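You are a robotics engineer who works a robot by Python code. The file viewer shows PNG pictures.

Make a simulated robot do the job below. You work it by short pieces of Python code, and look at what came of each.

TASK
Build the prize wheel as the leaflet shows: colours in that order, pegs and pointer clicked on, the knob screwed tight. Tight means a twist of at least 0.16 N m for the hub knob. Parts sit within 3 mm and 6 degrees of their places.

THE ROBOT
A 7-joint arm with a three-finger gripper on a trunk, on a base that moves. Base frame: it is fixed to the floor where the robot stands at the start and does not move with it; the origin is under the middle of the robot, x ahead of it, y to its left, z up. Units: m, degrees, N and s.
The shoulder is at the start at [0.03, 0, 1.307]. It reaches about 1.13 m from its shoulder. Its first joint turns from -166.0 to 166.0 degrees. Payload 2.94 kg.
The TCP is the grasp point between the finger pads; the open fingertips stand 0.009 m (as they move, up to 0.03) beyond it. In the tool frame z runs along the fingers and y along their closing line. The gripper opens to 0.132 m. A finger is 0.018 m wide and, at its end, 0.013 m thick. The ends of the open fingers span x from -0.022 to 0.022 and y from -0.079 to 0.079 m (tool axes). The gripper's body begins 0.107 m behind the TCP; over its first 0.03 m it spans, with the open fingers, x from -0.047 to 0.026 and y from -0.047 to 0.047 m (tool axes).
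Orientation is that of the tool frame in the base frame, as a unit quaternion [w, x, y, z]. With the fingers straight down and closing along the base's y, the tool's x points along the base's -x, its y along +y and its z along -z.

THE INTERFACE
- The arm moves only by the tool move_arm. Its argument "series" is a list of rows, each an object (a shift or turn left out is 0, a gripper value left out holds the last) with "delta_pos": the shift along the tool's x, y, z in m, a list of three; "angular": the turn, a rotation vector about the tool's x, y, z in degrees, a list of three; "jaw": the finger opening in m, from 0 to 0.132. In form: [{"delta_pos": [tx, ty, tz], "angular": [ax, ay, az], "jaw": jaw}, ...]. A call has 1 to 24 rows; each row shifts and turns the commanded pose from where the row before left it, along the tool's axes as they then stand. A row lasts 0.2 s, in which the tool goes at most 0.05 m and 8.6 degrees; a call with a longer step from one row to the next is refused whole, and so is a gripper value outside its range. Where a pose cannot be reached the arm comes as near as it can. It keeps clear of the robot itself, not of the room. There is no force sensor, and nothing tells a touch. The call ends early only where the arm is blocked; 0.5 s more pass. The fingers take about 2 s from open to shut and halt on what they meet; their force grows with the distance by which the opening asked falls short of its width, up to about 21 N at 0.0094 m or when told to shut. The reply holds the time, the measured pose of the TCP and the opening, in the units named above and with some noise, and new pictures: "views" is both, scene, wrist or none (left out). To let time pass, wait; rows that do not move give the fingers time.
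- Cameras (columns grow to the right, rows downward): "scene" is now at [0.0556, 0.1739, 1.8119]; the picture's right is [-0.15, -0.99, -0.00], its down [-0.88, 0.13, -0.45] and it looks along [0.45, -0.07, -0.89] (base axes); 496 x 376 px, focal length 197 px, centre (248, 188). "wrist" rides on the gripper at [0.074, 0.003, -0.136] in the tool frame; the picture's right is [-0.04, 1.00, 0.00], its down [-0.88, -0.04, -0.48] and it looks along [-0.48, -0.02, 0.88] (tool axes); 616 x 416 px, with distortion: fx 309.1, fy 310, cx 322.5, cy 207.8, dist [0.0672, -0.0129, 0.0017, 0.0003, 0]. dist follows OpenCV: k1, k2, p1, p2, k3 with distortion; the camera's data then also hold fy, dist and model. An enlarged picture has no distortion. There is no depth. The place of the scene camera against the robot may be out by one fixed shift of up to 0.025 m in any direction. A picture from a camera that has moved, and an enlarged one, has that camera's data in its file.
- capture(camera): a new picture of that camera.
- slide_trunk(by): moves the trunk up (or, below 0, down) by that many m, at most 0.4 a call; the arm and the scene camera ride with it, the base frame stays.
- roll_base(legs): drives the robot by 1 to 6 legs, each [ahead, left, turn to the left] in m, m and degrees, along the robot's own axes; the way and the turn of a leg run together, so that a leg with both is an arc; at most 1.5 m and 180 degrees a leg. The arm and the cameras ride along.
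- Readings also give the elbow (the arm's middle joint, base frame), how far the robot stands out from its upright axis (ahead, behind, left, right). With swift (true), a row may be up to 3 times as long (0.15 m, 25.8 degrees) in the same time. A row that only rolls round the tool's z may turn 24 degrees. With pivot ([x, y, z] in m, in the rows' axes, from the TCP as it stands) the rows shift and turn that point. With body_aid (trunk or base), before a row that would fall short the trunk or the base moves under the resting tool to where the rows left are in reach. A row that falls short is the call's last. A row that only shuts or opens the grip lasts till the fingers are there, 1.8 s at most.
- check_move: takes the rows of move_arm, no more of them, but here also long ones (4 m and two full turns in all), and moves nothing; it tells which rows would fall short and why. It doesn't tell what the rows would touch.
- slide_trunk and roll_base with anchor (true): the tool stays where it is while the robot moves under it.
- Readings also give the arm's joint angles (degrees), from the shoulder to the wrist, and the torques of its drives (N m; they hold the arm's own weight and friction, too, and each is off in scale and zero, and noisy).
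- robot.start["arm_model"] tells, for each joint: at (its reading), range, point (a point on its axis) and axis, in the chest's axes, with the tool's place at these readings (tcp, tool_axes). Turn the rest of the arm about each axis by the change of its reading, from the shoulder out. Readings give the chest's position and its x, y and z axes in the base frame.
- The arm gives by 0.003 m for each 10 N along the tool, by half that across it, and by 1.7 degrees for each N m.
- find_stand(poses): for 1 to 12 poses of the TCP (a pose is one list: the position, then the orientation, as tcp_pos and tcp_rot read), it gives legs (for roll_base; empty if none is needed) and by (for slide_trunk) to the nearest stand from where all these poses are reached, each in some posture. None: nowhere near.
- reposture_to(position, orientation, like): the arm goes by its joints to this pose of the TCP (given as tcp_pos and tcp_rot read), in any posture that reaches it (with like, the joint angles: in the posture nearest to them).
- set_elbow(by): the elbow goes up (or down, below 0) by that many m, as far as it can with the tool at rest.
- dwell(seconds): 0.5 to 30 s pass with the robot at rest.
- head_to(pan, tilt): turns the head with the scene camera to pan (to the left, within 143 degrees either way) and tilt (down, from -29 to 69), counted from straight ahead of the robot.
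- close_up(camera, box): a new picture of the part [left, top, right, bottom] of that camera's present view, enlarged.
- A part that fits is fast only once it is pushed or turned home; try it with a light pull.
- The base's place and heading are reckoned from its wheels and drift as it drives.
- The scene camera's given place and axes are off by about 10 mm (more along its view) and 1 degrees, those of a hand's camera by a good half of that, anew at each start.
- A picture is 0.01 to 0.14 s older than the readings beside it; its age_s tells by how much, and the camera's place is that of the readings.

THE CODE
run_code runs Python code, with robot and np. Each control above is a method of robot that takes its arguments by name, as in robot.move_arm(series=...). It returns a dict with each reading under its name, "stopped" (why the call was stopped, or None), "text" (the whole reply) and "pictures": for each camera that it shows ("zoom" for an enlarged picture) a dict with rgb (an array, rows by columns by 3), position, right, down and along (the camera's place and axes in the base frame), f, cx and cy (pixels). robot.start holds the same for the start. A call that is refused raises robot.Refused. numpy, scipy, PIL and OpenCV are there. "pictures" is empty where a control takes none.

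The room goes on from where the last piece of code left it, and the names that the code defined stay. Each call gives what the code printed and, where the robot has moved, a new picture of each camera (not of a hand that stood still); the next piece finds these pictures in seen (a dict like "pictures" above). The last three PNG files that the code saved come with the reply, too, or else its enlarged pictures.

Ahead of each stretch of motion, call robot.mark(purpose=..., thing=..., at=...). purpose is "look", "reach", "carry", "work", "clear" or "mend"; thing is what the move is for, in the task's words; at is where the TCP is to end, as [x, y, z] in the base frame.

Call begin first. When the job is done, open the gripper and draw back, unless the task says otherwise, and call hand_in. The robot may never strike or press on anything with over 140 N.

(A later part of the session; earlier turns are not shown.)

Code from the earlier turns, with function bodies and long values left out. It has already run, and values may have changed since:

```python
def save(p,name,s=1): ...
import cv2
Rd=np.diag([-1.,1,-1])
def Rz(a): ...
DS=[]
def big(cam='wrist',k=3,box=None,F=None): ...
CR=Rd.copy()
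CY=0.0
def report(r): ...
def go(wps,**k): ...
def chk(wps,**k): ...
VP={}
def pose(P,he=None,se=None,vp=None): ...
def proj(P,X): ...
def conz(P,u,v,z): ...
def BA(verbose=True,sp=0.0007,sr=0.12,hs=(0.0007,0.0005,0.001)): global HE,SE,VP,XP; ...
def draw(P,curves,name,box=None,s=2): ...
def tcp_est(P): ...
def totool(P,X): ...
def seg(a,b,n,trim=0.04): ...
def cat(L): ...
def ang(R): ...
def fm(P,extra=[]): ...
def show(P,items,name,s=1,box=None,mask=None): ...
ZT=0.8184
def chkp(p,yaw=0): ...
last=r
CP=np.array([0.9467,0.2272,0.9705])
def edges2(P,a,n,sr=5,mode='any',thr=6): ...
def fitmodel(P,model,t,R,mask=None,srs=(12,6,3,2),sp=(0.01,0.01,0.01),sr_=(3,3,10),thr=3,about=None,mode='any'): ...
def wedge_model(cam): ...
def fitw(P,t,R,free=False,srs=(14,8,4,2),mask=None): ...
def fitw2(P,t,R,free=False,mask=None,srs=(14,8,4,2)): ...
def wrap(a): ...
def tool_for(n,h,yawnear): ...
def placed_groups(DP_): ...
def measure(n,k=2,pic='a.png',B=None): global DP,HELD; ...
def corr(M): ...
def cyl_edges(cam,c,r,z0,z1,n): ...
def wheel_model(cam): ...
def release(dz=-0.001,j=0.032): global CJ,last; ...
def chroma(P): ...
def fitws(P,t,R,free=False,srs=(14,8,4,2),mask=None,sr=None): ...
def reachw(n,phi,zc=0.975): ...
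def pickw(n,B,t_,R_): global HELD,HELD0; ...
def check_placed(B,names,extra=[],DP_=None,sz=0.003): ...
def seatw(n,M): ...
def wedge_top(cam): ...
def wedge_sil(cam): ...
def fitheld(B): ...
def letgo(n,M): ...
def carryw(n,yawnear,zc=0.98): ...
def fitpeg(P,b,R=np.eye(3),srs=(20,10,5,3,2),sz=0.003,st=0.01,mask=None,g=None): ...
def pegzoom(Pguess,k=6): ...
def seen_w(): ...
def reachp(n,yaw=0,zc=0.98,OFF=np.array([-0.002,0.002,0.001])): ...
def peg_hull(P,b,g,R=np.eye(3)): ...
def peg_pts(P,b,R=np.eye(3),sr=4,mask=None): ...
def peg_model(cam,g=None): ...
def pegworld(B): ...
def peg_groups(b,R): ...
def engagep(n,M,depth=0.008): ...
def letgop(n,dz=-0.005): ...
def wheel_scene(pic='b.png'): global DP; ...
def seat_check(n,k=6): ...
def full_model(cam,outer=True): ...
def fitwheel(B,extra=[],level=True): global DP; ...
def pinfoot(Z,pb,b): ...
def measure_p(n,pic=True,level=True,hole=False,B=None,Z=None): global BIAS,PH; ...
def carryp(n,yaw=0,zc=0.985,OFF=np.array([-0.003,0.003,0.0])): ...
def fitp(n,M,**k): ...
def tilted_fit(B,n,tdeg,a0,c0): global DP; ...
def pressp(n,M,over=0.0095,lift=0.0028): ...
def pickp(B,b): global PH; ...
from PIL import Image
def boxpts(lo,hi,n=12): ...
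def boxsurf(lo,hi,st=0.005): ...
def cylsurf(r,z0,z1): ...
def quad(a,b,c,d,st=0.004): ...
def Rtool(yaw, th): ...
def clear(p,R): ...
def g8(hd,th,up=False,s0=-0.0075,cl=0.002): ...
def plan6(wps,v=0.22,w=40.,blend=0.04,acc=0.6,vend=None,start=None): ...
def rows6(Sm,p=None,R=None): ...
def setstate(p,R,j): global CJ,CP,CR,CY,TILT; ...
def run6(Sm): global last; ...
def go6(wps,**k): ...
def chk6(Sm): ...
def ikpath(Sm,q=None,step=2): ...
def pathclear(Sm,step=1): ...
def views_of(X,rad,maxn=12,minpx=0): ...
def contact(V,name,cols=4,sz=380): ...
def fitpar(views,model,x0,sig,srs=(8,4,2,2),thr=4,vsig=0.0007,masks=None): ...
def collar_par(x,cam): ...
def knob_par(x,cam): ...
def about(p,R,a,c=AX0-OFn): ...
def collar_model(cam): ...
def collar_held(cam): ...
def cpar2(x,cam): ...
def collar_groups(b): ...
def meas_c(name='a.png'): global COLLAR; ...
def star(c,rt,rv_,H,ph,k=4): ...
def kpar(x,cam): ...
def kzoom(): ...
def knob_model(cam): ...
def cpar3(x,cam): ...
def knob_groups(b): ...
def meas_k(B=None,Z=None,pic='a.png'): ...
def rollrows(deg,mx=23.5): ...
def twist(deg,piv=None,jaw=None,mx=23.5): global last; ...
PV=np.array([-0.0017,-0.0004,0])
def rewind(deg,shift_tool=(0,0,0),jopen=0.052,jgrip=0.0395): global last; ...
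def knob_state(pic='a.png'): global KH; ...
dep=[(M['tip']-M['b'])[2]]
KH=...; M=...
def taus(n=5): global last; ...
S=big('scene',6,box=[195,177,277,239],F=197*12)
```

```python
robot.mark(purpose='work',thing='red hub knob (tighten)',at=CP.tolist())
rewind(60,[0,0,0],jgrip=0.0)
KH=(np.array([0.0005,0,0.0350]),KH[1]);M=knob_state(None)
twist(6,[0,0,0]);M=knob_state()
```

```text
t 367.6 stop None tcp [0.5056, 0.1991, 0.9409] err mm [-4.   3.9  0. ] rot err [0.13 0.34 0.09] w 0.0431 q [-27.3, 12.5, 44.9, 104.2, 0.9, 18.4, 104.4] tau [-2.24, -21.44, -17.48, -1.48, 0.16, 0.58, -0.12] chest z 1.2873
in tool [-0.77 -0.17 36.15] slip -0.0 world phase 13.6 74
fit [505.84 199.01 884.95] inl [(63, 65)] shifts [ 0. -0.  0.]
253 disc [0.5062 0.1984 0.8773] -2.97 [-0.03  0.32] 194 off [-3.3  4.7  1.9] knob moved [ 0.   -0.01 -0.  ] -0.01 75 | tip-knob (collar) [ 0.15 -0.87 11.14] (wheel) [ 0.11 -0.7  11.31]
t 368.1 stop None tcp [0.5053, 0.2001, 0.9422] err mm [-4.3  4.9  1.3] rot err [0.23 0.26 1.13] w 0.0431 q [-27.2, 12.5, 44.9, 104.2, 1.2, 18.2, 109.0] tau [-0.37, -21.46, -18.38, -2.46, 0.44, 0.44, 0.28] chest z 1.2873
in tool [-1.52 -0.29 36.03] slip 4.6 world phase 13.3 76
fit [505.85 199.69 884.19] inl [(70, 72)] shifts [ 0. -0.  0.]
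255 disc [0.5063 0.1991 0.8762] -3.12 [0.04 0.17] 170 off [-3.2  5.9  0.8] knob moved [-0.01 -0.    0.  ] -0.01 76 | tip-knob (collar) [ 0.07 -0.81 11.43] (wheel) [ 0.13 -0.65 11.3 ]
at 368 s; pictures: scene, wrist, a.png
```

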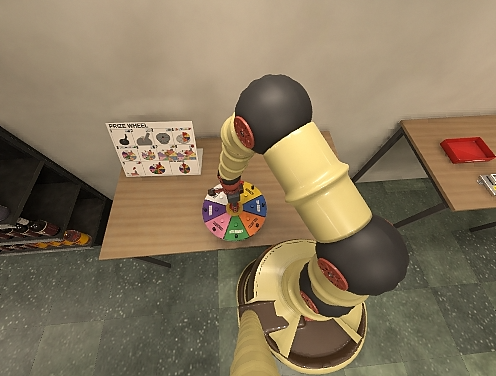

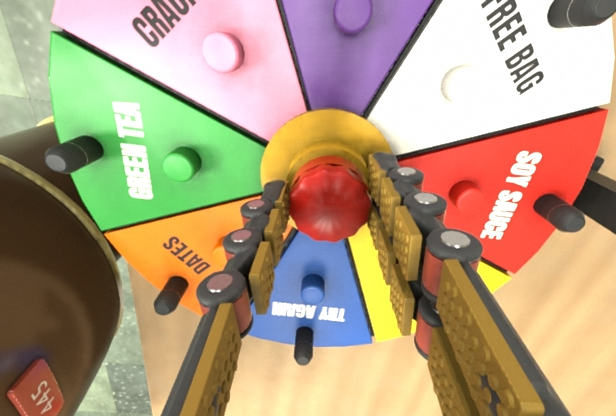

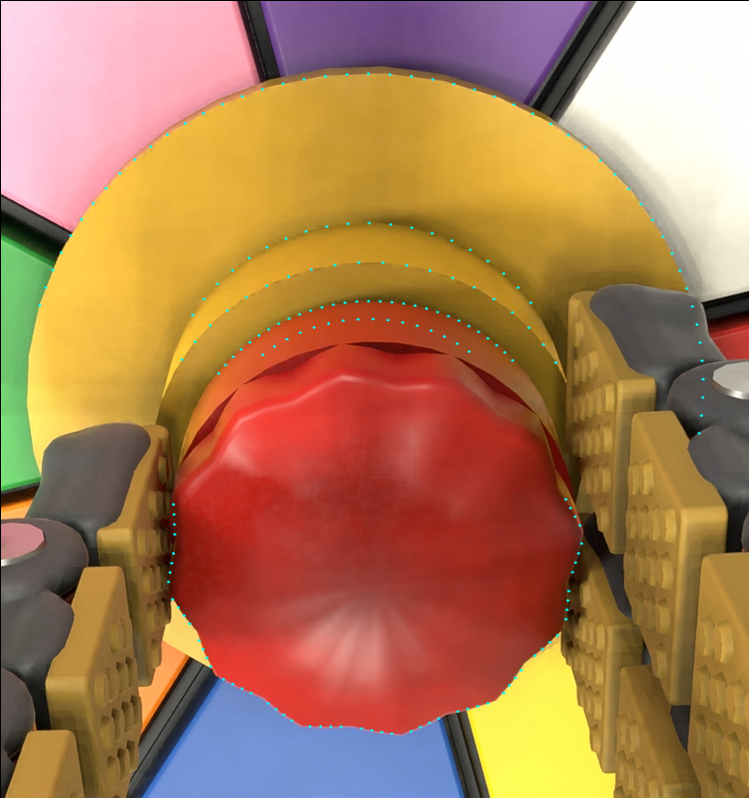

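```python
T1=taus(2)
contact(views_of(np.array([0.7008,0.1898,0.915]),0.018,12),'a.png')
ims=[]
for i,box in [(4,None),(2,None),(0,None),(1,None)]:
    u=proj(DS[i],np.array([[0.862,-0.39,ZT+0.01]]))[0];print(i,u)
c4=proj(DS[4],np.array([[0.858,-0.385,ZT+0.01]]))[0].astype(int);print(c4)
Image.fromarray(cv2.resize(DS[4]['rgb'][c4[1]-150:c4[1]+170,c4[0]-190:c4[0]+190],None,fx=3,fy=3,interpolation=cv2.INTER_CUBIC)).save('b.png') if c4[0]>190 else Image.fromarray(cv2.resize(DS[4]['rgb'][c4[1]-150:c4[1]+170,0:380],None,fx=3,fy=3,interpolation=cv2.INTER_CUBIC)).save('b.png')
print(XP)
Zl=robot.close_up(camera='scene',box=[115,150,198,180])['pictures']['zoom'];save(Zl,'c.png',3)
```

```text
tau7 [0.26 0.3 ] mean 0.28 j7 [109. 109.] all [ -0.12 -21.92 -17.84  -2.18   0.29   0.34   0.28 109.  ]
4 [143.4182 661.1074]
2 [446.5964 788.4483]
0 [1006.1978 1030.8795]
1 [1359.6352  199.3545]
[162 647]
{'yhole': array([ 0.4371, -0.3631,  0.8263]), 'yc-': array([ 0.4337, -0.4223,  0.8263]), 'yc+': array([ 0.451 , -0.3057,  0.8264]), 'rhole': array([ 0.4574, -0.1708,  0.8264]), 'khole': array([ 0.5951, -0.335 ,  0.8264]), 'kc-': array([ 0.5985, -0.3938,  0.8264]), 'kc+': array([ 0.6024, -0.2767,  0.8264]), 'rc+': array([ 0.4647, -0.1119,  0.8263]), 'washer': array([ 0.7727, -0.3201,  0.8277]), 'ptip': array([ 0.8875, -0.4143,  0.8402]), 'pcor': array([ 0.8409, -0.3643,  0.8402]), 'pbot': array([ 0.8405, -0.3641,  0.82  ]), 'wc-': array([ 0.7669, -0.1143,  0.8264]), 'tcorner': array([ 0.9869, -0.4778,  0.82  ]), 'peg5': array([ 0.7687, -0.402 ,  0.8441]), 'peg4': array([ 0.9133, -0.2491,  0.844 ]), 'th+': array([ 0.7406, -0.3511,  0.9131]), 'th-': array([ 0.7578, -0.3513,  0.913 ]), 'whole': array([ 0.765 , -0.0553,  0.8263]), 'ohole': array([0.937 , 0.1783, 0.8264]), 'bhole': array([ 0.4654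, -0.0342,  0.8263]), 'uhole': array([ 0.6151, -0.0421,  0.8263]), 'ghole': array([ 0.6075, -0.1773,  0.8263]), 'uc+': array([0.6176, 0.0171, 0.8263]), 'uc-': array([ 0.6225, -0.1004,  0.8263]), 'wc+': array([0.7746, 0.0034, 0.8263]), 'axtip': array([0.5062, 0.1995, 0.9168]), 'peg7': array([0.7716, 0.1268, 0.8441]), 'peg2': array([0.9118, 0.077 , 0.8441]), 'mast': array([0.7008, 0.1899, 0.9244]), 'boss': array([0.5061, 0.1994, 0.8598]), 'dcen': array([0.5607, 0.5728, 0.8254]), 'pinA': array([0.5779, 0.4319, 0.8481]), 'pinB': array([0.7013, 0.5901, 0.848 ]), 'pinC': array([0.5431, 0.7134, 0.848 ]), 'peg6': array([0.8002, 0.2953, 0.8441]), 'leafBR': array([0.7666, 0.3784, 0.8292]), 'hub': array([0.5601, 0.5726, 0.8544]), 'gc+': array([ 0.6106, -0.1177,  0.8264]), 'gb+': array([ 0.6105, -0.1177,  0.8187]), 'oc': array([0.878 , 0.1812, 0.8263]), 'lred': array([0.7906, 0.4525, 0.8584]), 'mastL': array([0.706 , 0.1848, 0.9244]), 'mastR': array([0.7064, 0.195 , 0.9244]), 'peg1': array([0.9615, 0.0147, 0.8441]), 'lback': array([0.9535, 0.3504, 0.8209])}
at 369 s; pictures: scene, wrist, a.png, b.png, c.png
```

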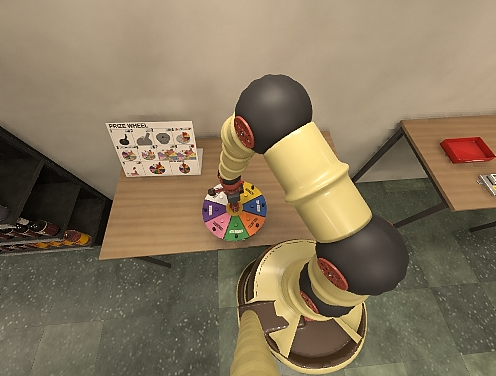

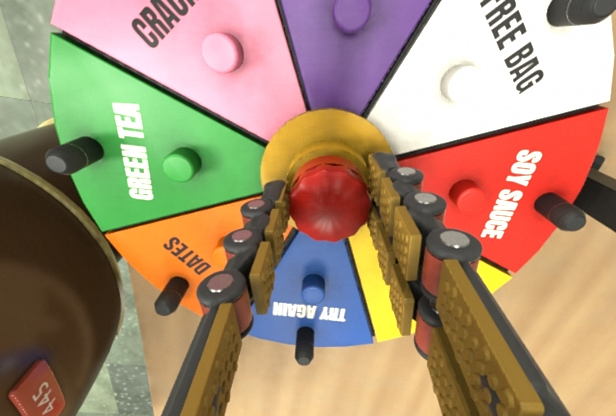

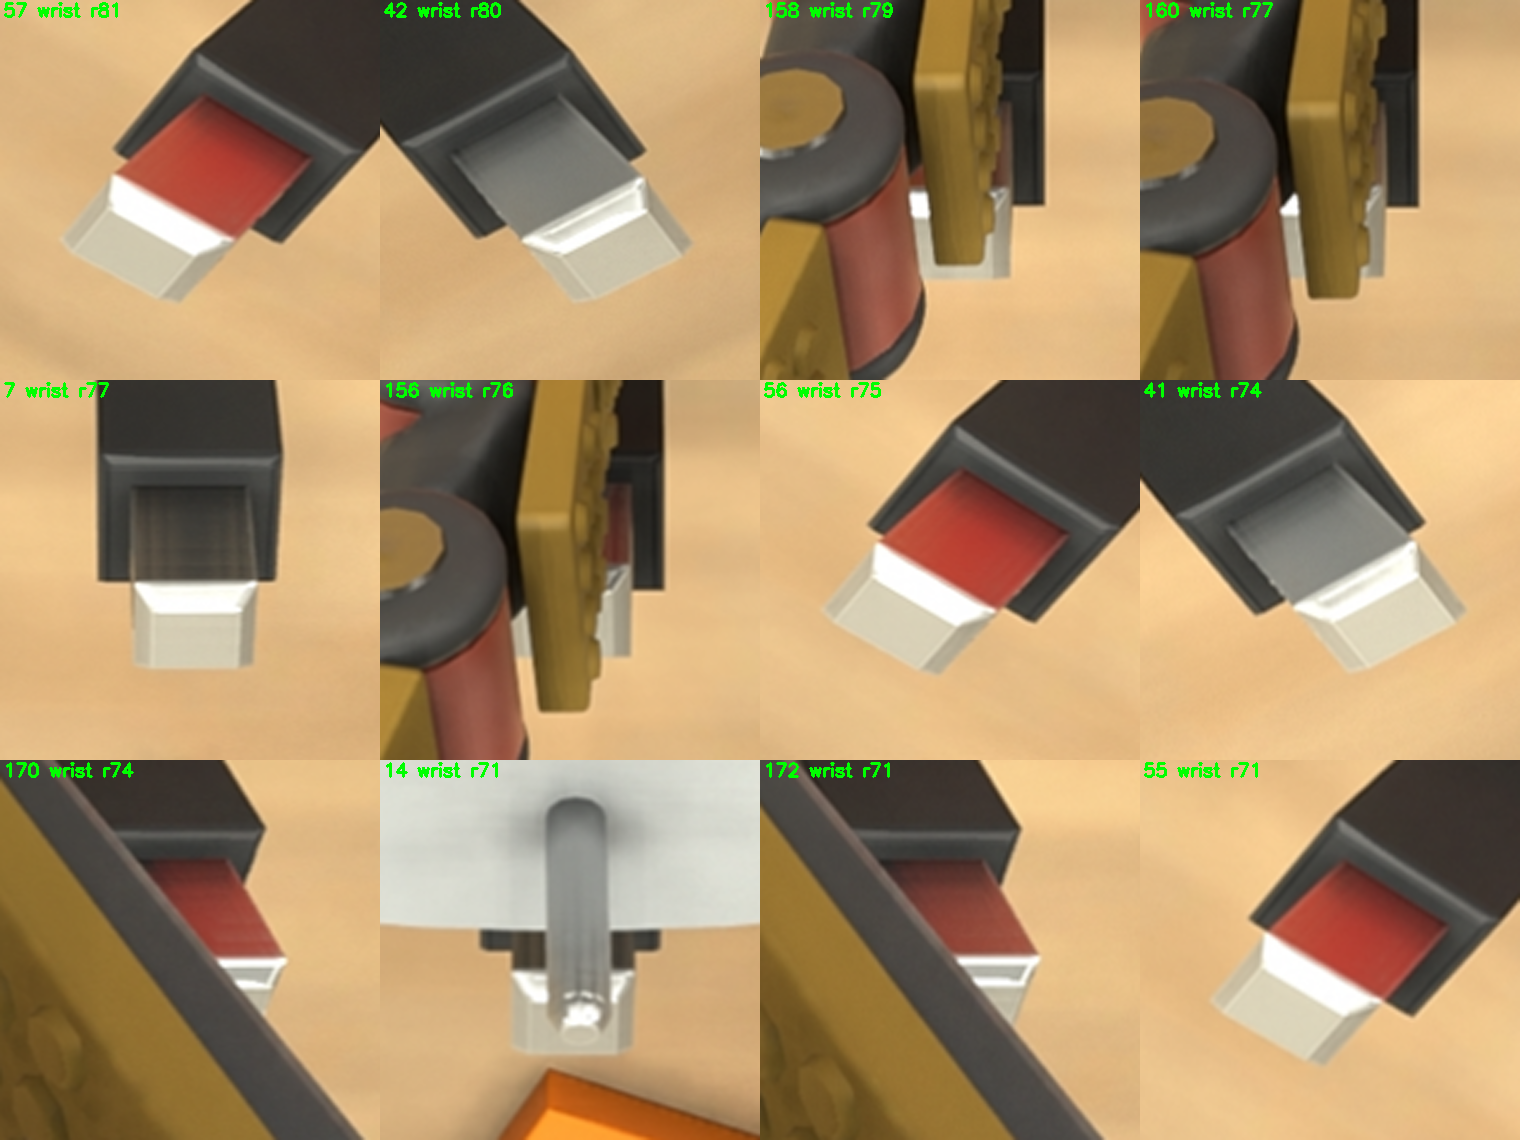

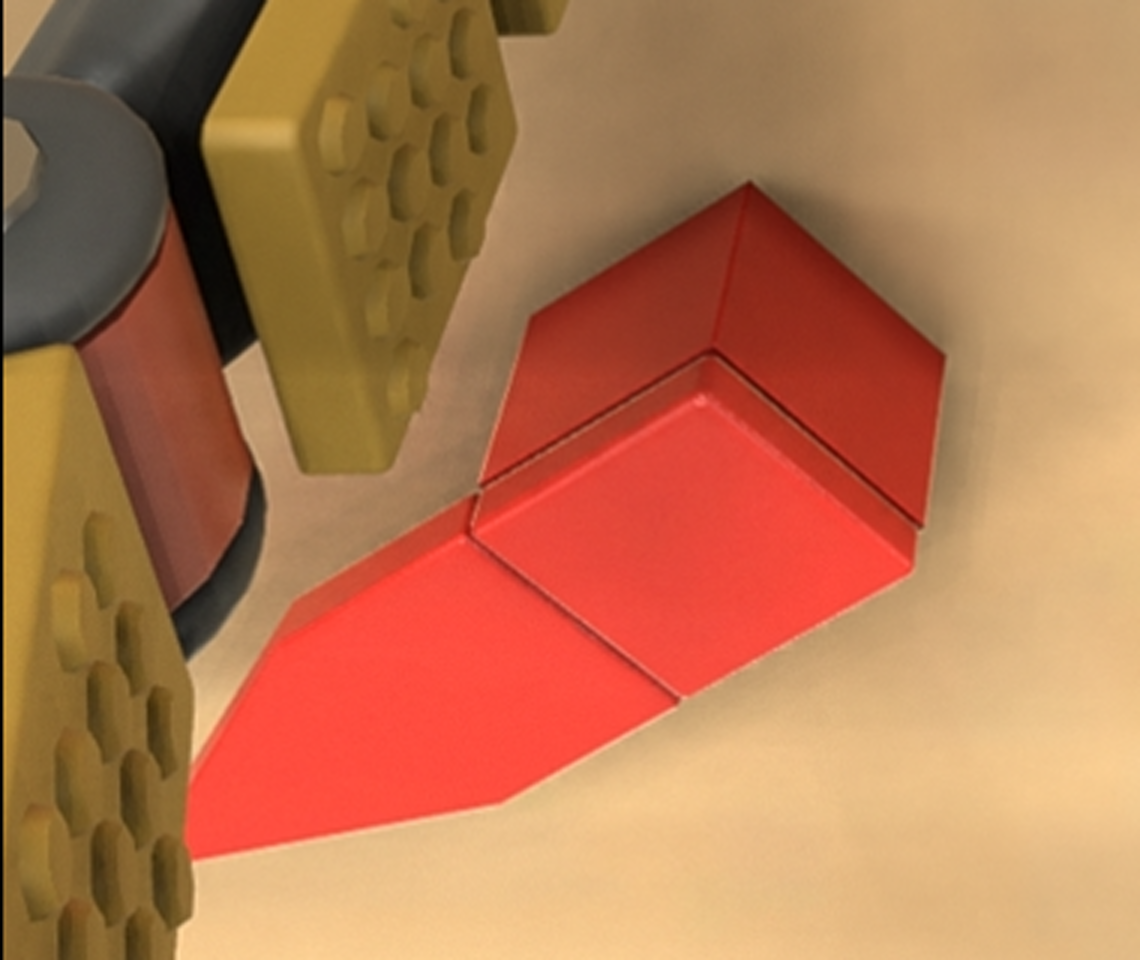

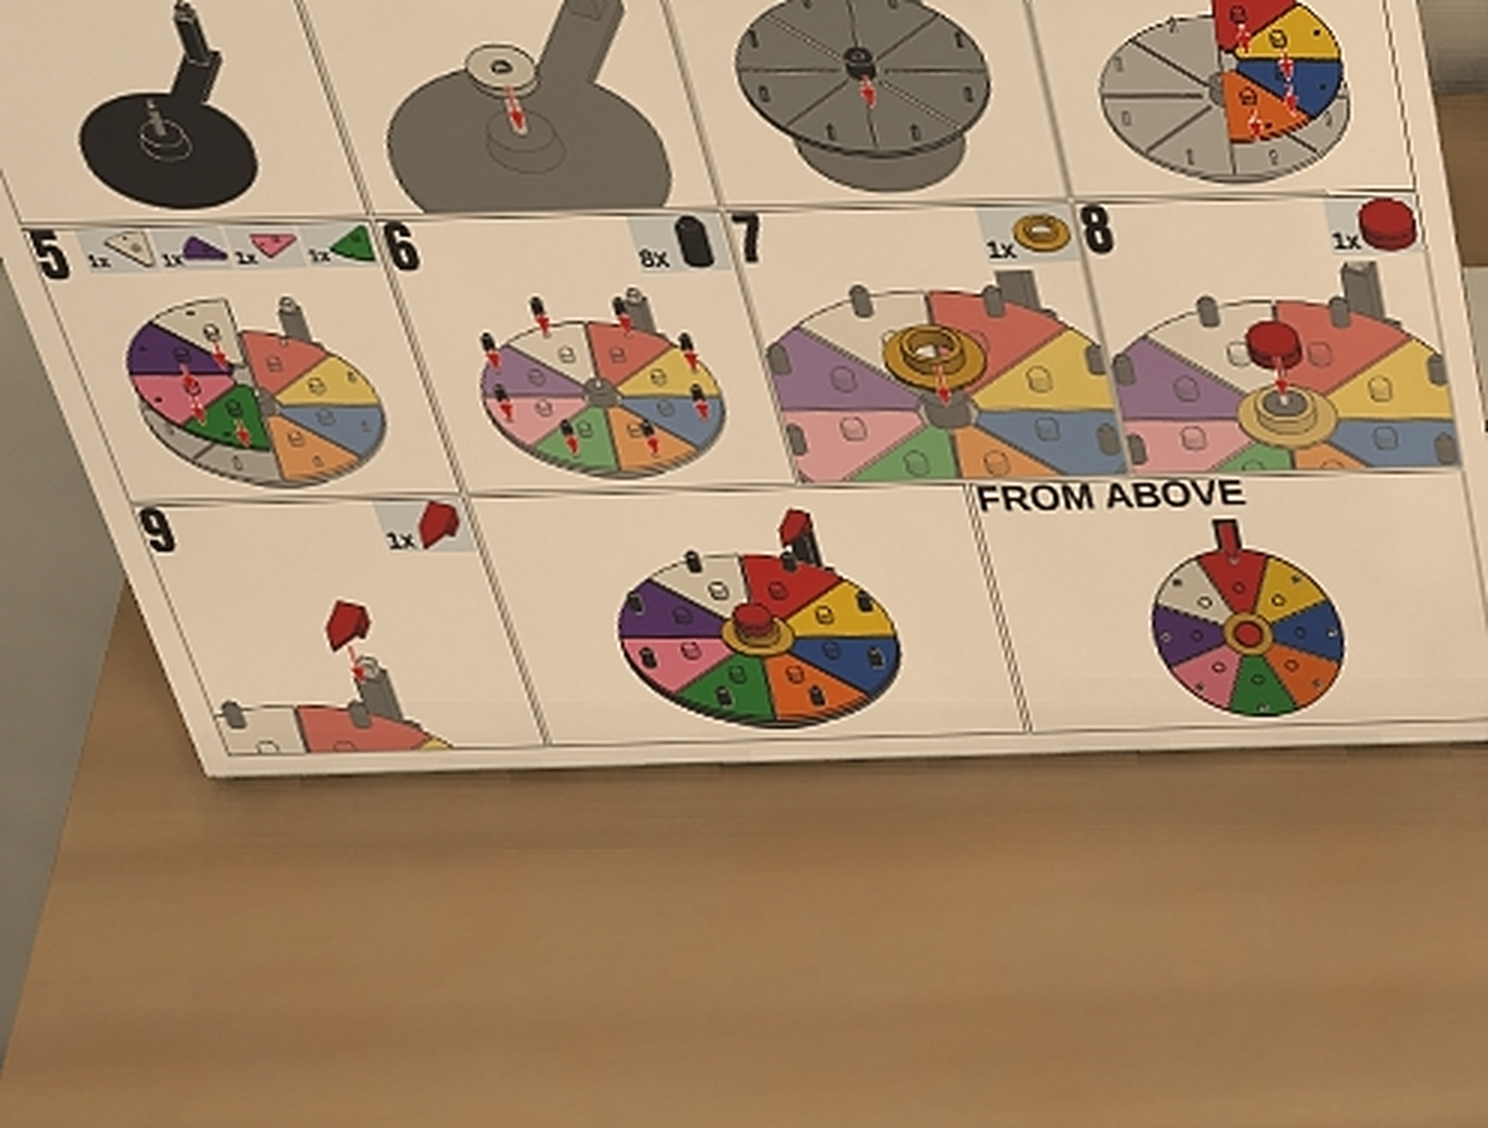

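```python
def cz4(u,v,z): return conz(DS[4],u/3,497+v/3,z)
bl,br,fl=cz4(750,180,ZT),cz4(946,355,ZT),cz4(530,317,ZT);print(bl,br,fl,np.linalg.norm(br-bl),np.linalg.norm(fl-bl),np.degrees(np.arctan2(*(fl-bl)[1::-1])))
for z in(0.020,0.022):
    print([ (cz4(u,v,ZT+z)-bl).round(4) for u,v in[(703,400),(913,572),(683,701),(505,801)]])
def poly(V,n=6,closed=False,tr=0.15):
    V=[np.array(v,float) for v in V];V=V+V[:1] if closed else V
    return [seg(a,b,n,tr) for a,b in zip(V[:-1],V[1:])]
def ptr_local(g,cam):
    a,w,hb,H,L1,L2=g;L=[]
    top=[(-a,-w,H),(L1,-w,H),(L2,0,H),(L1,w,H),(-a,w,H)]
    for i in range(5):
        A_,B_=np.array(top[i]),np.array(top[(i+1)%5]);d=B_-A_;nr=np.array([d[1],-d[0]]);facing=(cam[:2]-A_[:2])@nr>0
        n=max(6,int(np.linalg.norm(d)/0.002))
        if not facing: L.append(seg(A_,B_,n,0.1))
        elif i in(1,2): L.append(seg(A_-[0,0,H-hb],B_-[0,0,H-hb],n,0.1))
    C=[(-a,-w),(a,-w),(a,w),(-a,w)];F=[]
    for i in range(4):
        A_,B_=np.array(C[i]),np.array(C[(i+1)%4]);d=B_-A_;nr=np.array([d[1],-d[0]]);f=(cam[:2]-A_)@nr>0;F.append(f)
        if f and i!=1: L+= [seg([*A_,0],[*B_,0],10,0.1),seg([*A_,hb],[*B_,hb],8,0.1)]
    for i in range(4):
        if F[i]!=F[i-1] and not (i in(1,2) and F[1]): L.append(seg([*C[i],0],[*C[i],hb],6,0.15))
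    return cat(L)
def ppar(x,cam):
    c=np.array([x[0],x[1],ZT]);R=Rz(np.degrees(x[2]*50));c0=np.array([PX0[0],PX0[1],ZT]);R0=Rz(np.degrees(PX0[2]*50))
    X,T=ptr_local(x[3:],(cam-c0)@R0) if False else ptr_fix(x[3:],(cam-c0)@R0);return X@R.T+c,T@R.T
def ptr_fix(g,cam): # same point count whatever g
    X0,T0=ptr_local(PX0[3:],cam);X=X0.copy()
    for k in range(6):
        h=np.array(PX0[3:]);h[k]+=1e-7;X1=ptr_local(h,cam)[0]
        if X1.shape==X0.shape: X=X+(X1-X0)/1e-7*(g[k]-PX0[3+k])
    return X,T0
cen=(br+fl)/2;hd=np.arctan2(*(fl-bl)[1::-1])
PX0=np.array([cen[0],cen[1],hd/50,0.0121,0.0111,0.0171,0.0211,0.0311,0.0551])
V3=[DS[4],DS[2],DS[0],DS[1]]
ims=[]
for P in V3:
    X=ppar(PX0,pose(P)[0])[0];im=draw(P,[X],None,None,2);ims.append(cv2.resize(im,(int(im.shape[1]*450/im.shape[0]),450)))
Image.fromarray(np.hstack(ims)).save('a.png')
```

```text
[ 0.8414 -0.3645  0.8184] [ 0.8603 -0.3517  0.8184] [ 0.8544 -0.3834  0.8184] 0.022771794552891047 0.022914633609658407 -55.446359928414516
[array([ 0.0015, -0.0004,  0.02  ]), array([0.0195, 0.0122, 0.02  ]), array([ 0.0324, -0.0063,  0.02  ]), array([ 0.0429, -0.0215,  0.02  ])]
[array([-0.0006,  0.0003,  0.022 ]), array([0.0171, 0.0127, 0.022 ]), array([ 0.0298, -0.0056,  0.022 ]), array([ 0.0402, -0.0206,  0.022 ])]
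at 369 s; pictures: a.png
```

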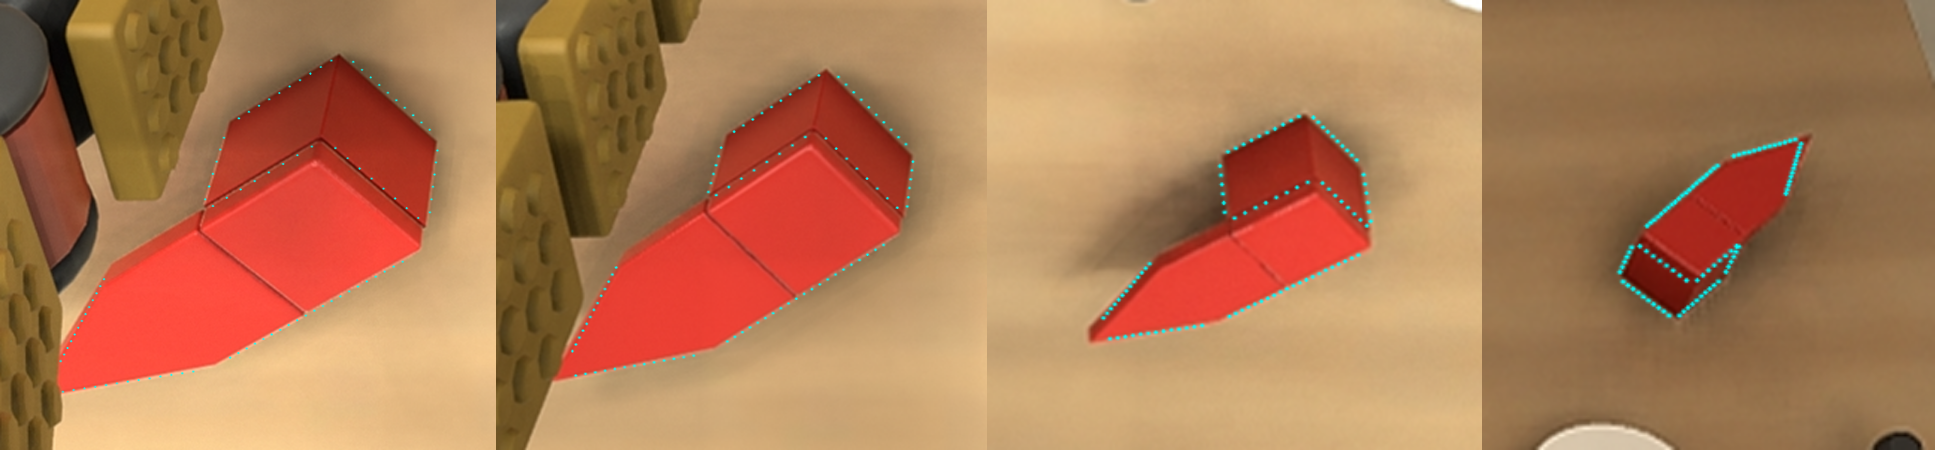

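```python
xp,sh=fitpar(V3,ppar,PX0,[.002,.002,.002,.001,.001,.002,.002,.003,.003],srs=(4,3,2,2),masks=[fm(P) for P in V3]);print('heading',np.degrees(xp[2]*50))
ims=[]
for P,d in zip(V3,sh):
    X=ppar(xp,pose(P)[0])[0]-d;im=draw(P,[X],None,None,2);ims.append(cv2.resize(im,(int(im.shape[1]*450/im.shape[0]),450)))
Image.fromarray(np.hstack(ims)).save('a.png')
def mast_local(g,cam,g0=None,tipvis=True):
    t,s,hc,ht,mx,my=g;g0=g if g0 is None else g0;L=[]
    def sq(ax,ay): return [np.array(p) for p in[(-ax,-ay),(ax,-ay),(ax,ay),(-ax,ay)]]
    N=[np.array(p) for p in[(0,-1),(1,0),(0,1),(-1,0)]];F=[cam[:2]@n>0.02 for n in N]
    T,S,Mq=sq(t,t),sq(s,s),sq(mx,my)
    for i in range(4):
        j=(i+1)%4
        if tipvis:
            L.append(seg([*T[i],0],[*T[j],0],6,0.2))
            if F[i]: L+=[seg([*S[i],-hc],[*S[j],-hc],8,0.15),seg([*S[i],-ht],[*S[j],-ht],8,0.15)]
        if F[i]!=F[i-1]:
            if tipvis: L.append(seg([*S[i],-hc],[*S[i],-ht],8,0.15))
            L.append(seg([*Mq[i],-ht-0.002],[*Mq[i],-ht-0.03],12,0.05))
        if not F[i] and abs(cam[:2]@N[i])<0.5*np.linalg.norm(cam[:2]): L.append(seg([*Mq[i],-ht],[*Mq[j],-ht],8,0.15))
    return cat(L)
def mpar(x,cam):
    c=np.array(x[:3]);R=Rz(np.degrees(x[3]*50));X,T=mast_local(x[4:],(cam-MX0[:3])@Rz(np.degrees(MX0[3]*50)));return X@R.T+c,T@R.T
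MX0=np.array([0.7008,0.1898,0.9243,np.radians(-2.8)/50,0.005,0.007,0.002,0.0165,0.011,0.011])
V4=[DS[i] for i in(57,42,7,56,41,237-1)]
xm,sh=fitpar(V4,mpar,MX0,[.002,.002,.002,.001]+[.002]*6,srs=(6,4,2,2));print('heading',np.degrees(xm[3]*50))
ims=[]
for P,d in zip(V4,sh):
    X=mpar(xm,pose(P)[0])[0]-d;u=proj(P,X);bx=[max(0,u[:,0].min()-15),max(0,u[:,1].min()-15),u[:,0].max()+15,u[:,1].max()+15];im=draw(P,[X],None,bx,4);ims.append(cv2.resize(im,(500,500)))
Image.fromarray(np.vstack([np.hstack(ims[:3]),np.hstack(ims[3:])])).save('b.png')
```

```text
fit [ 856.99 -367.51  -19.35   11.23   11.27   16.96   20.32   30.59   58.09] inl [(62, 62), (73, 76), (87, 89), (85, 87)] shifts [ 0.5 -0.3 -0.7 -0.4 -0.1  0.3 -0.2 -0.2 -0.4  0.1  0.5 -0.1]
heading -55.42063326058045
fit [702.07 190.13 923.86  -0.95   4.97   7.02   2.5   19.99   8.15  11.16] inl [(88, 94), (86, 94), (78, 92), (87, 94), (89, 94), (0, 0)] shifts [-0.9 -0.3  0.3 -0.3  1.   0.1  0.4 -0.1 -0.5  0.2  0.3  0.4  0.4 -1.  -0.2  0.   0.   0. ]
heading -2.717692635586325
Traceback (most recent call last):
  File "code155", line 29, in <module>
    X=mpar(xm,pose(P)[0])[0]-d;u=proj(P,X);bx=[max(0,u[:,0].min()-15),max(0,u[:,1].min()-15),u[:,0].max()+15,u[:,1].max()+15];im=draw(P,[X],None,bx,4);ims.append(cv2.resize(im,(500,500)))
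                                                                                                                                 ~~~~^^^^^^^^^^^^^^^^^
  File "code20", line 71, in draw
    box=[int(b) for b in box];im=cv2.resize(P['rgb'][box[1]:box[3],box[0]:box[2]],None,fx=s,fy=s,interpolation=cv2.INTER_CUBIC)
                                 ~~~~~~~~~~^^^^^^^^^^^^^^^^^^^^^^^^^^^^^^^^^^^^^^^^^^^^^^^^^^^^^^^^^^^^^^^^^^^^^^^^^^^^^^^^^^^^
cv2.error: OpenCV(4.12.0) /io/opencv/modules/imgproc/src/resize.cpp:4208: error: (-215:Assertion failed) !ssize.empty() in function 'resize'
at 369 s; pictures: a.png
```

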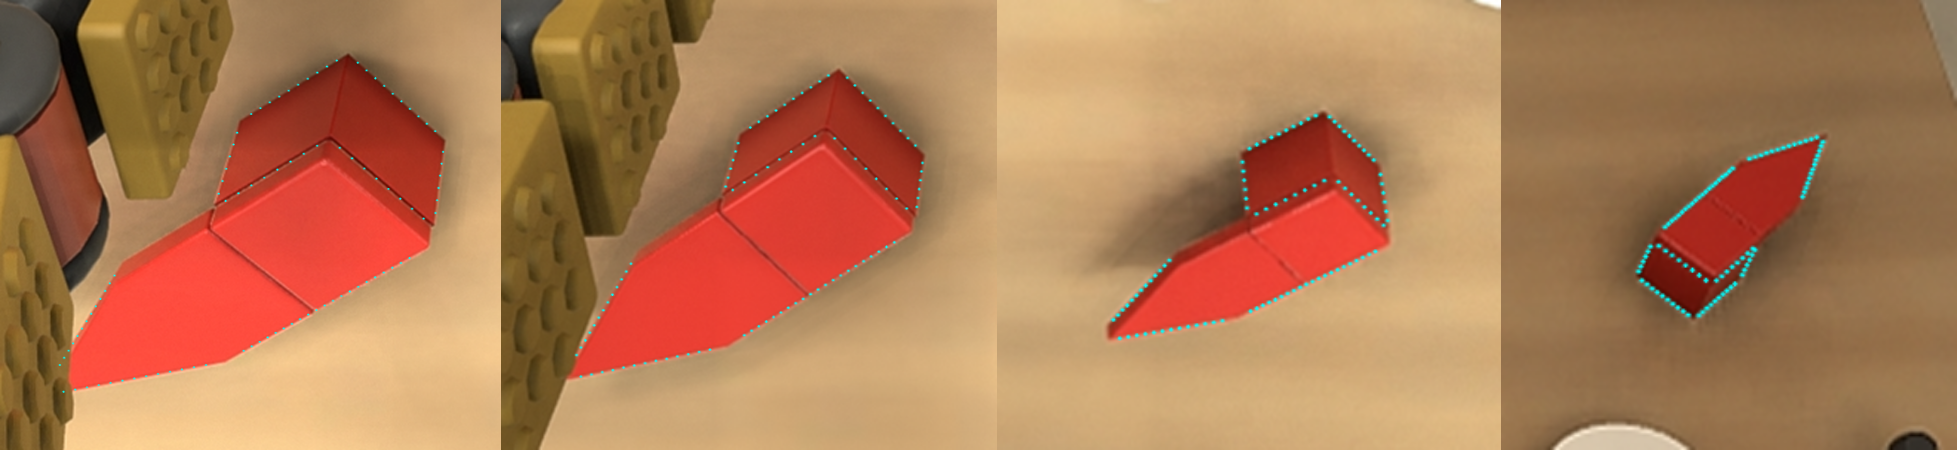

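```python
def mast_sheet(V4,xm,sh,name='b.png'):
    ims=[]
    for P,d in zip(V4,sh):
        X=mpar(xm,pose(P)[0])[0]-d;u=proj(P,X);bx=[max(0,u[:,0].min()-15),max(0,u[:,1].min()-15),u[:,0].max()+15,u[:,1].max()+15];im=draw(P,[X],None,bx,4);ims.append(cv2.resize(im,(500,500)))
    while len(ims)%3: ims.append(ims[0]*0)
    Image.fromarray(np.vstack([np.hstack(ims[i:i+3]) for i in range(0,len(ims),3)])).save(name)
V4=[DS[i] for i in(57,42,7,56,41,237)]
MX0=np.array([0.7012,0.1900,0.9243,np.radians(-2.8)/50,0.005,0.007,0.003,0.017,0.011,0.011])
mast_sheet(V4,MX0,np.zeros((6,3)),'a.png')
xm,sh=fitpar(V4,mpar,MX0,[.002,.002,.002,.001,.001,.001,.002,.002,.0003,.0003],srs=(5,3,2,2));print('heading',np.degrees(xm[3]*50))
mast_sheet(V4,xm,sh)
```

```text
fit [701.96 190.27 923.93  -0.96   5.08   7.1    2.41  19.05  10.71  11.02] inl [(87, 87), (86, 88), (90, 92), (94, 94), (89, 92), (63, 70)] shifts [-0.8 -0.3  0.3 -0.1  1.3  0.   0.8  0.2 -0.8  0.   0.3  0.5  0.  -0.7  0.1  0.1 -0.8 -0.1]
heading -2.7483195492187122
at 369 s; pictures: a.png, b.png
```

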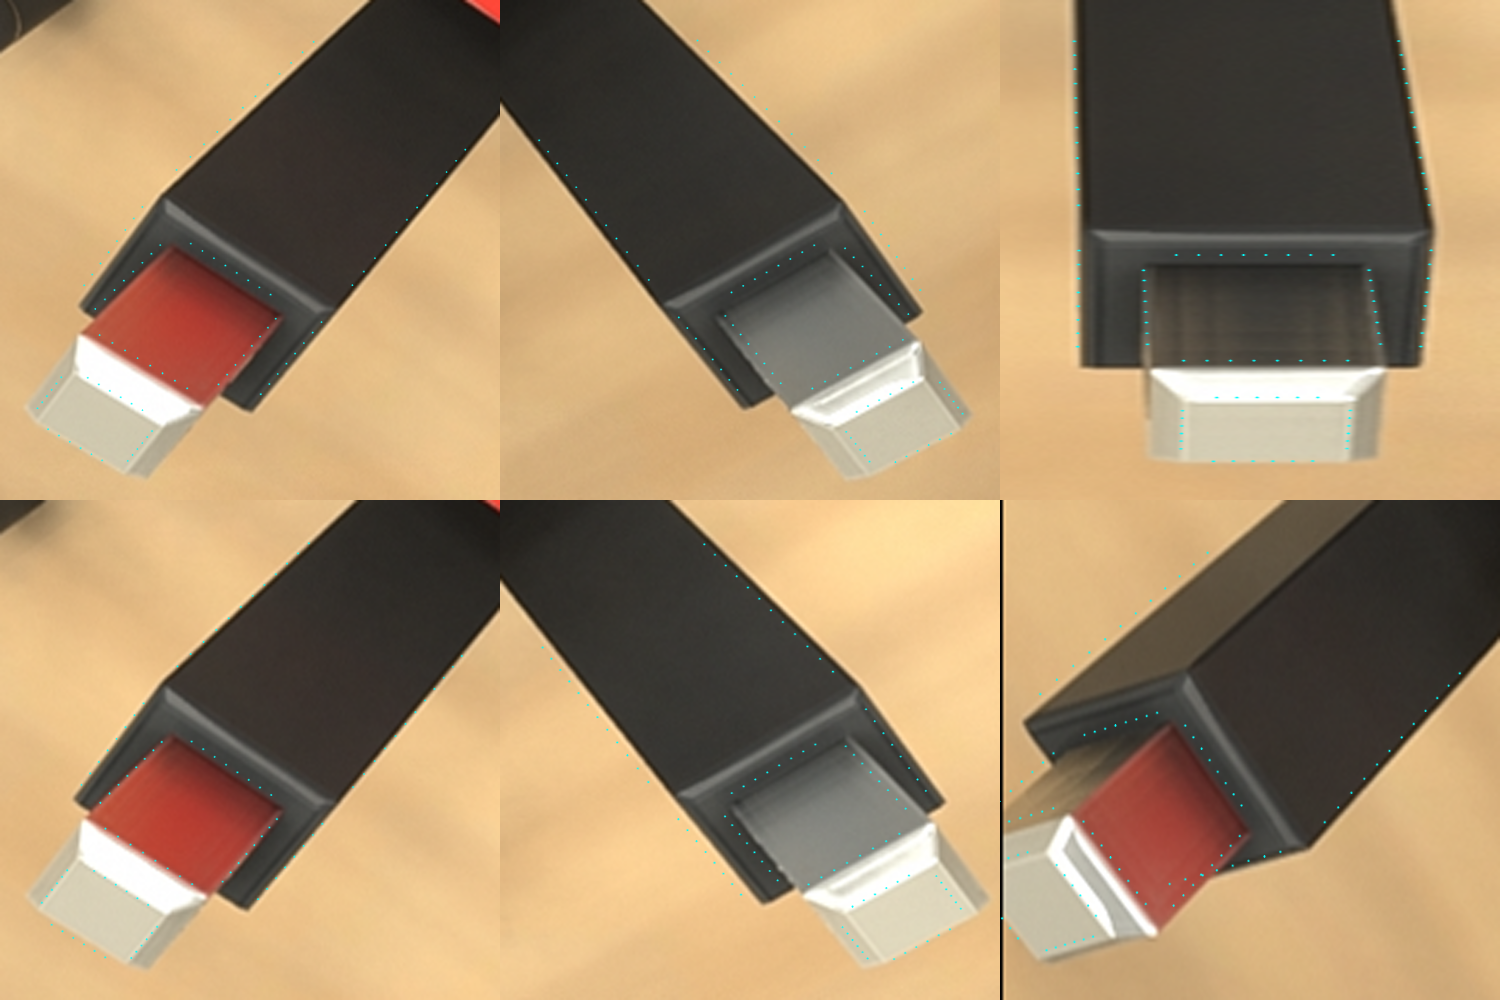

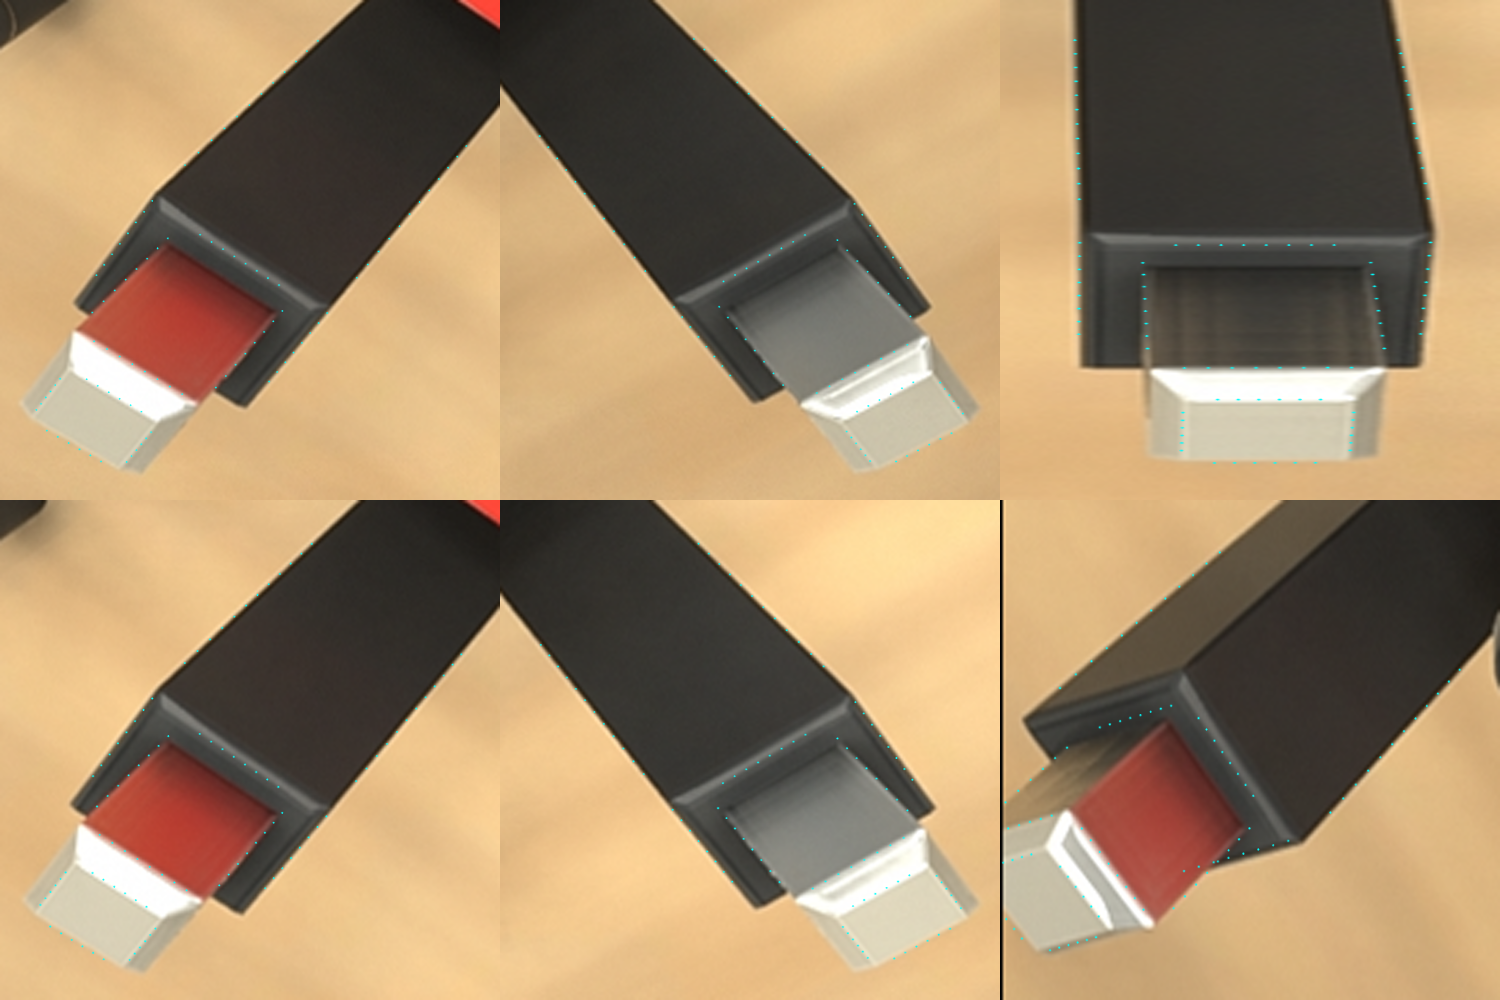

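```python
MX0=xm.copy();MX0[7]=0.0157;MX0[8]=0.011
class _V(dict): pass
VPs={}
for P,d in zip(V4,sh):
    VPs[P['id']]=VP.get(P['id']);VP[P['id']]=(np.zeros(6) if VPs[P['id']] is None else VPs[P['id']])+np.r_[d,0,0,0]
xm,sh2=fitpar(V4,mpar,MX0,[.002,.002,.002,.001,.001,.001,.002,.002,.0003,.0003],srs=(2,2));print('heading',np.degrees(xm[3]*50));mast_sheet(V4,xm,sh2,'b.png')
for i,v in VPs.items():
    if v is None: VP.pop(i)
    else: VP[i]=v
robot.mark(purpose='clear',thing='red hub knob',at=(CP+[0,0,0.06]).tolist())
run6([(CP.copy(),CR,0.058)]*4)
hp=np.degrees(xp[2]*50);pp=np.array([xp[0],xp[1],ZT+0.033]);OFp=np.array([-0.003,0.001,-0.002])
robot.mark(purpose='reach',thing='red pointer',at=pp.tolist())
W=[(np.r_[CP[:2],0.995],CY,0.058),(np.r_[pp[:2],0.96]-OFp,hp,0.044),(np.r_[pp[:2],0.885]-OFp,hp,0.044)]
print(CY);chk(W,blend=0.035,vend=0.3,w=42)
```

```text
fit [701.84 190.29 924.11  -0.94   5.06   7.1    2.49  16.26  11.3   10.92] inl [(95, 96), (88, 88), (89, 95), (90, 96), (88, 88), (65, 72)] shifts [-0.2 -0.   0.1  0.1  0.  -0.   0.6  0.1 -0.6  0.  -0.  -0.   0.3  0.  -0.2 -0.8 -0.1  0.6]
heading -2.698710158522138
t 371.1 stop None tcp [0.5047, 0.1991, 0.9408] err mm [-4.9  3.9 -0.1] rot err [-0.26  0.23  0.  ] w 0.0576 q [-27.5, 12.9, 44.9, 104.0, -0.2, 18.4, 111.7] tau [-1.97, -23.06, -19.35, -3.58, 0.15, -0.15, -0.16] chest z 1.2867
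-83.99999999999999
21 every row is in reach
at 371 s; pictures: scene, wrist, b.png
```

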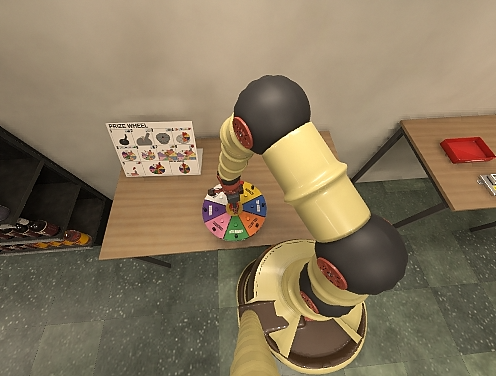

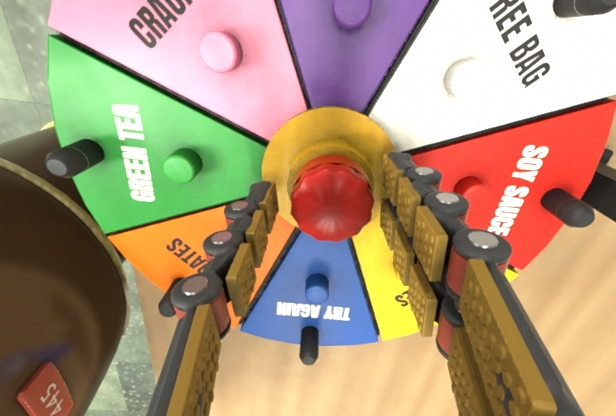

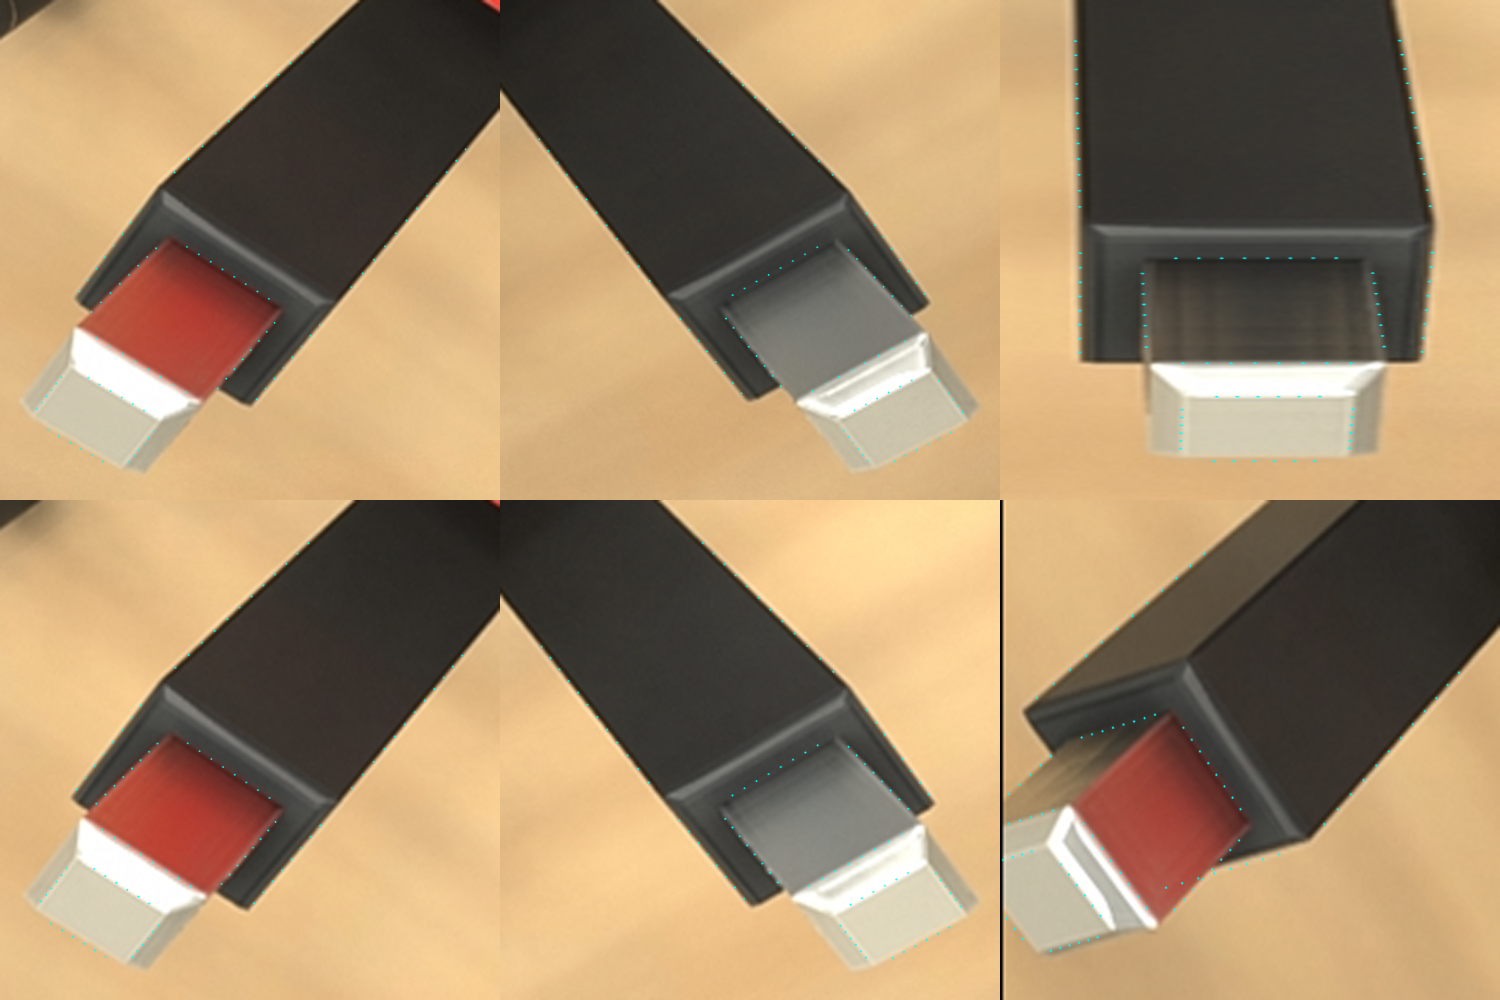

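```python
go(W,blend=0.035,vend=0.3,w=42)
PGm=xp[3:].copy()
def ptr_model(cam): return ptr_local(PGm,cam)
B=big(k=5,box=[265,120,395,260]);t,Rt=tcp_est(B)
pb0,Rp0,q=fitmodel(B,ptr_model,[xp[0],xp[1],ZT],Rz(hp),fm(B),srs=(30,20,10,5,3,2),sr_=(0.1,0.1,3),sp=(.004,.004,.001))
print(pb0,ang(Rp0),q,'in tool',(totool(B,pb0)*1000).round(1),'tool yaw',ang(Rt@Rd.T));show(B,[(ptr_model,pb0,Rp0)],'a.png',1.3)
S=big('scene',6,box=[195,165,277,245],F=197*12);save(S,'b.png')
```

```text
t 376.5 stop None tcp [0.8576, -0.3635, 0.8855] err mm [-2.4  5.  -1.5] rot err [-0.2   0.36  0.14] w 0.044 q [26.2, 71.9, 12.7, 36.3, -0.2, 59.0, 29.3] tau [-1.84, -42.76, -27.55, -10.02, 0.13, 0.08, -0.16] chest z 1.2869
[ 0.8556 -0.3683  0.8178] -55.7794158696264 {'of': 96, 'inl': 85, 'med': 0.15, 'sd': [0.04, 0.06, 0.12, 0.08, 0.08, 0.03]} in tool [-3.3 -4.8 67.7] tool yaw -55.395796562390196
at 377 s; pictures: scene, wrist, a.png, b.png
```

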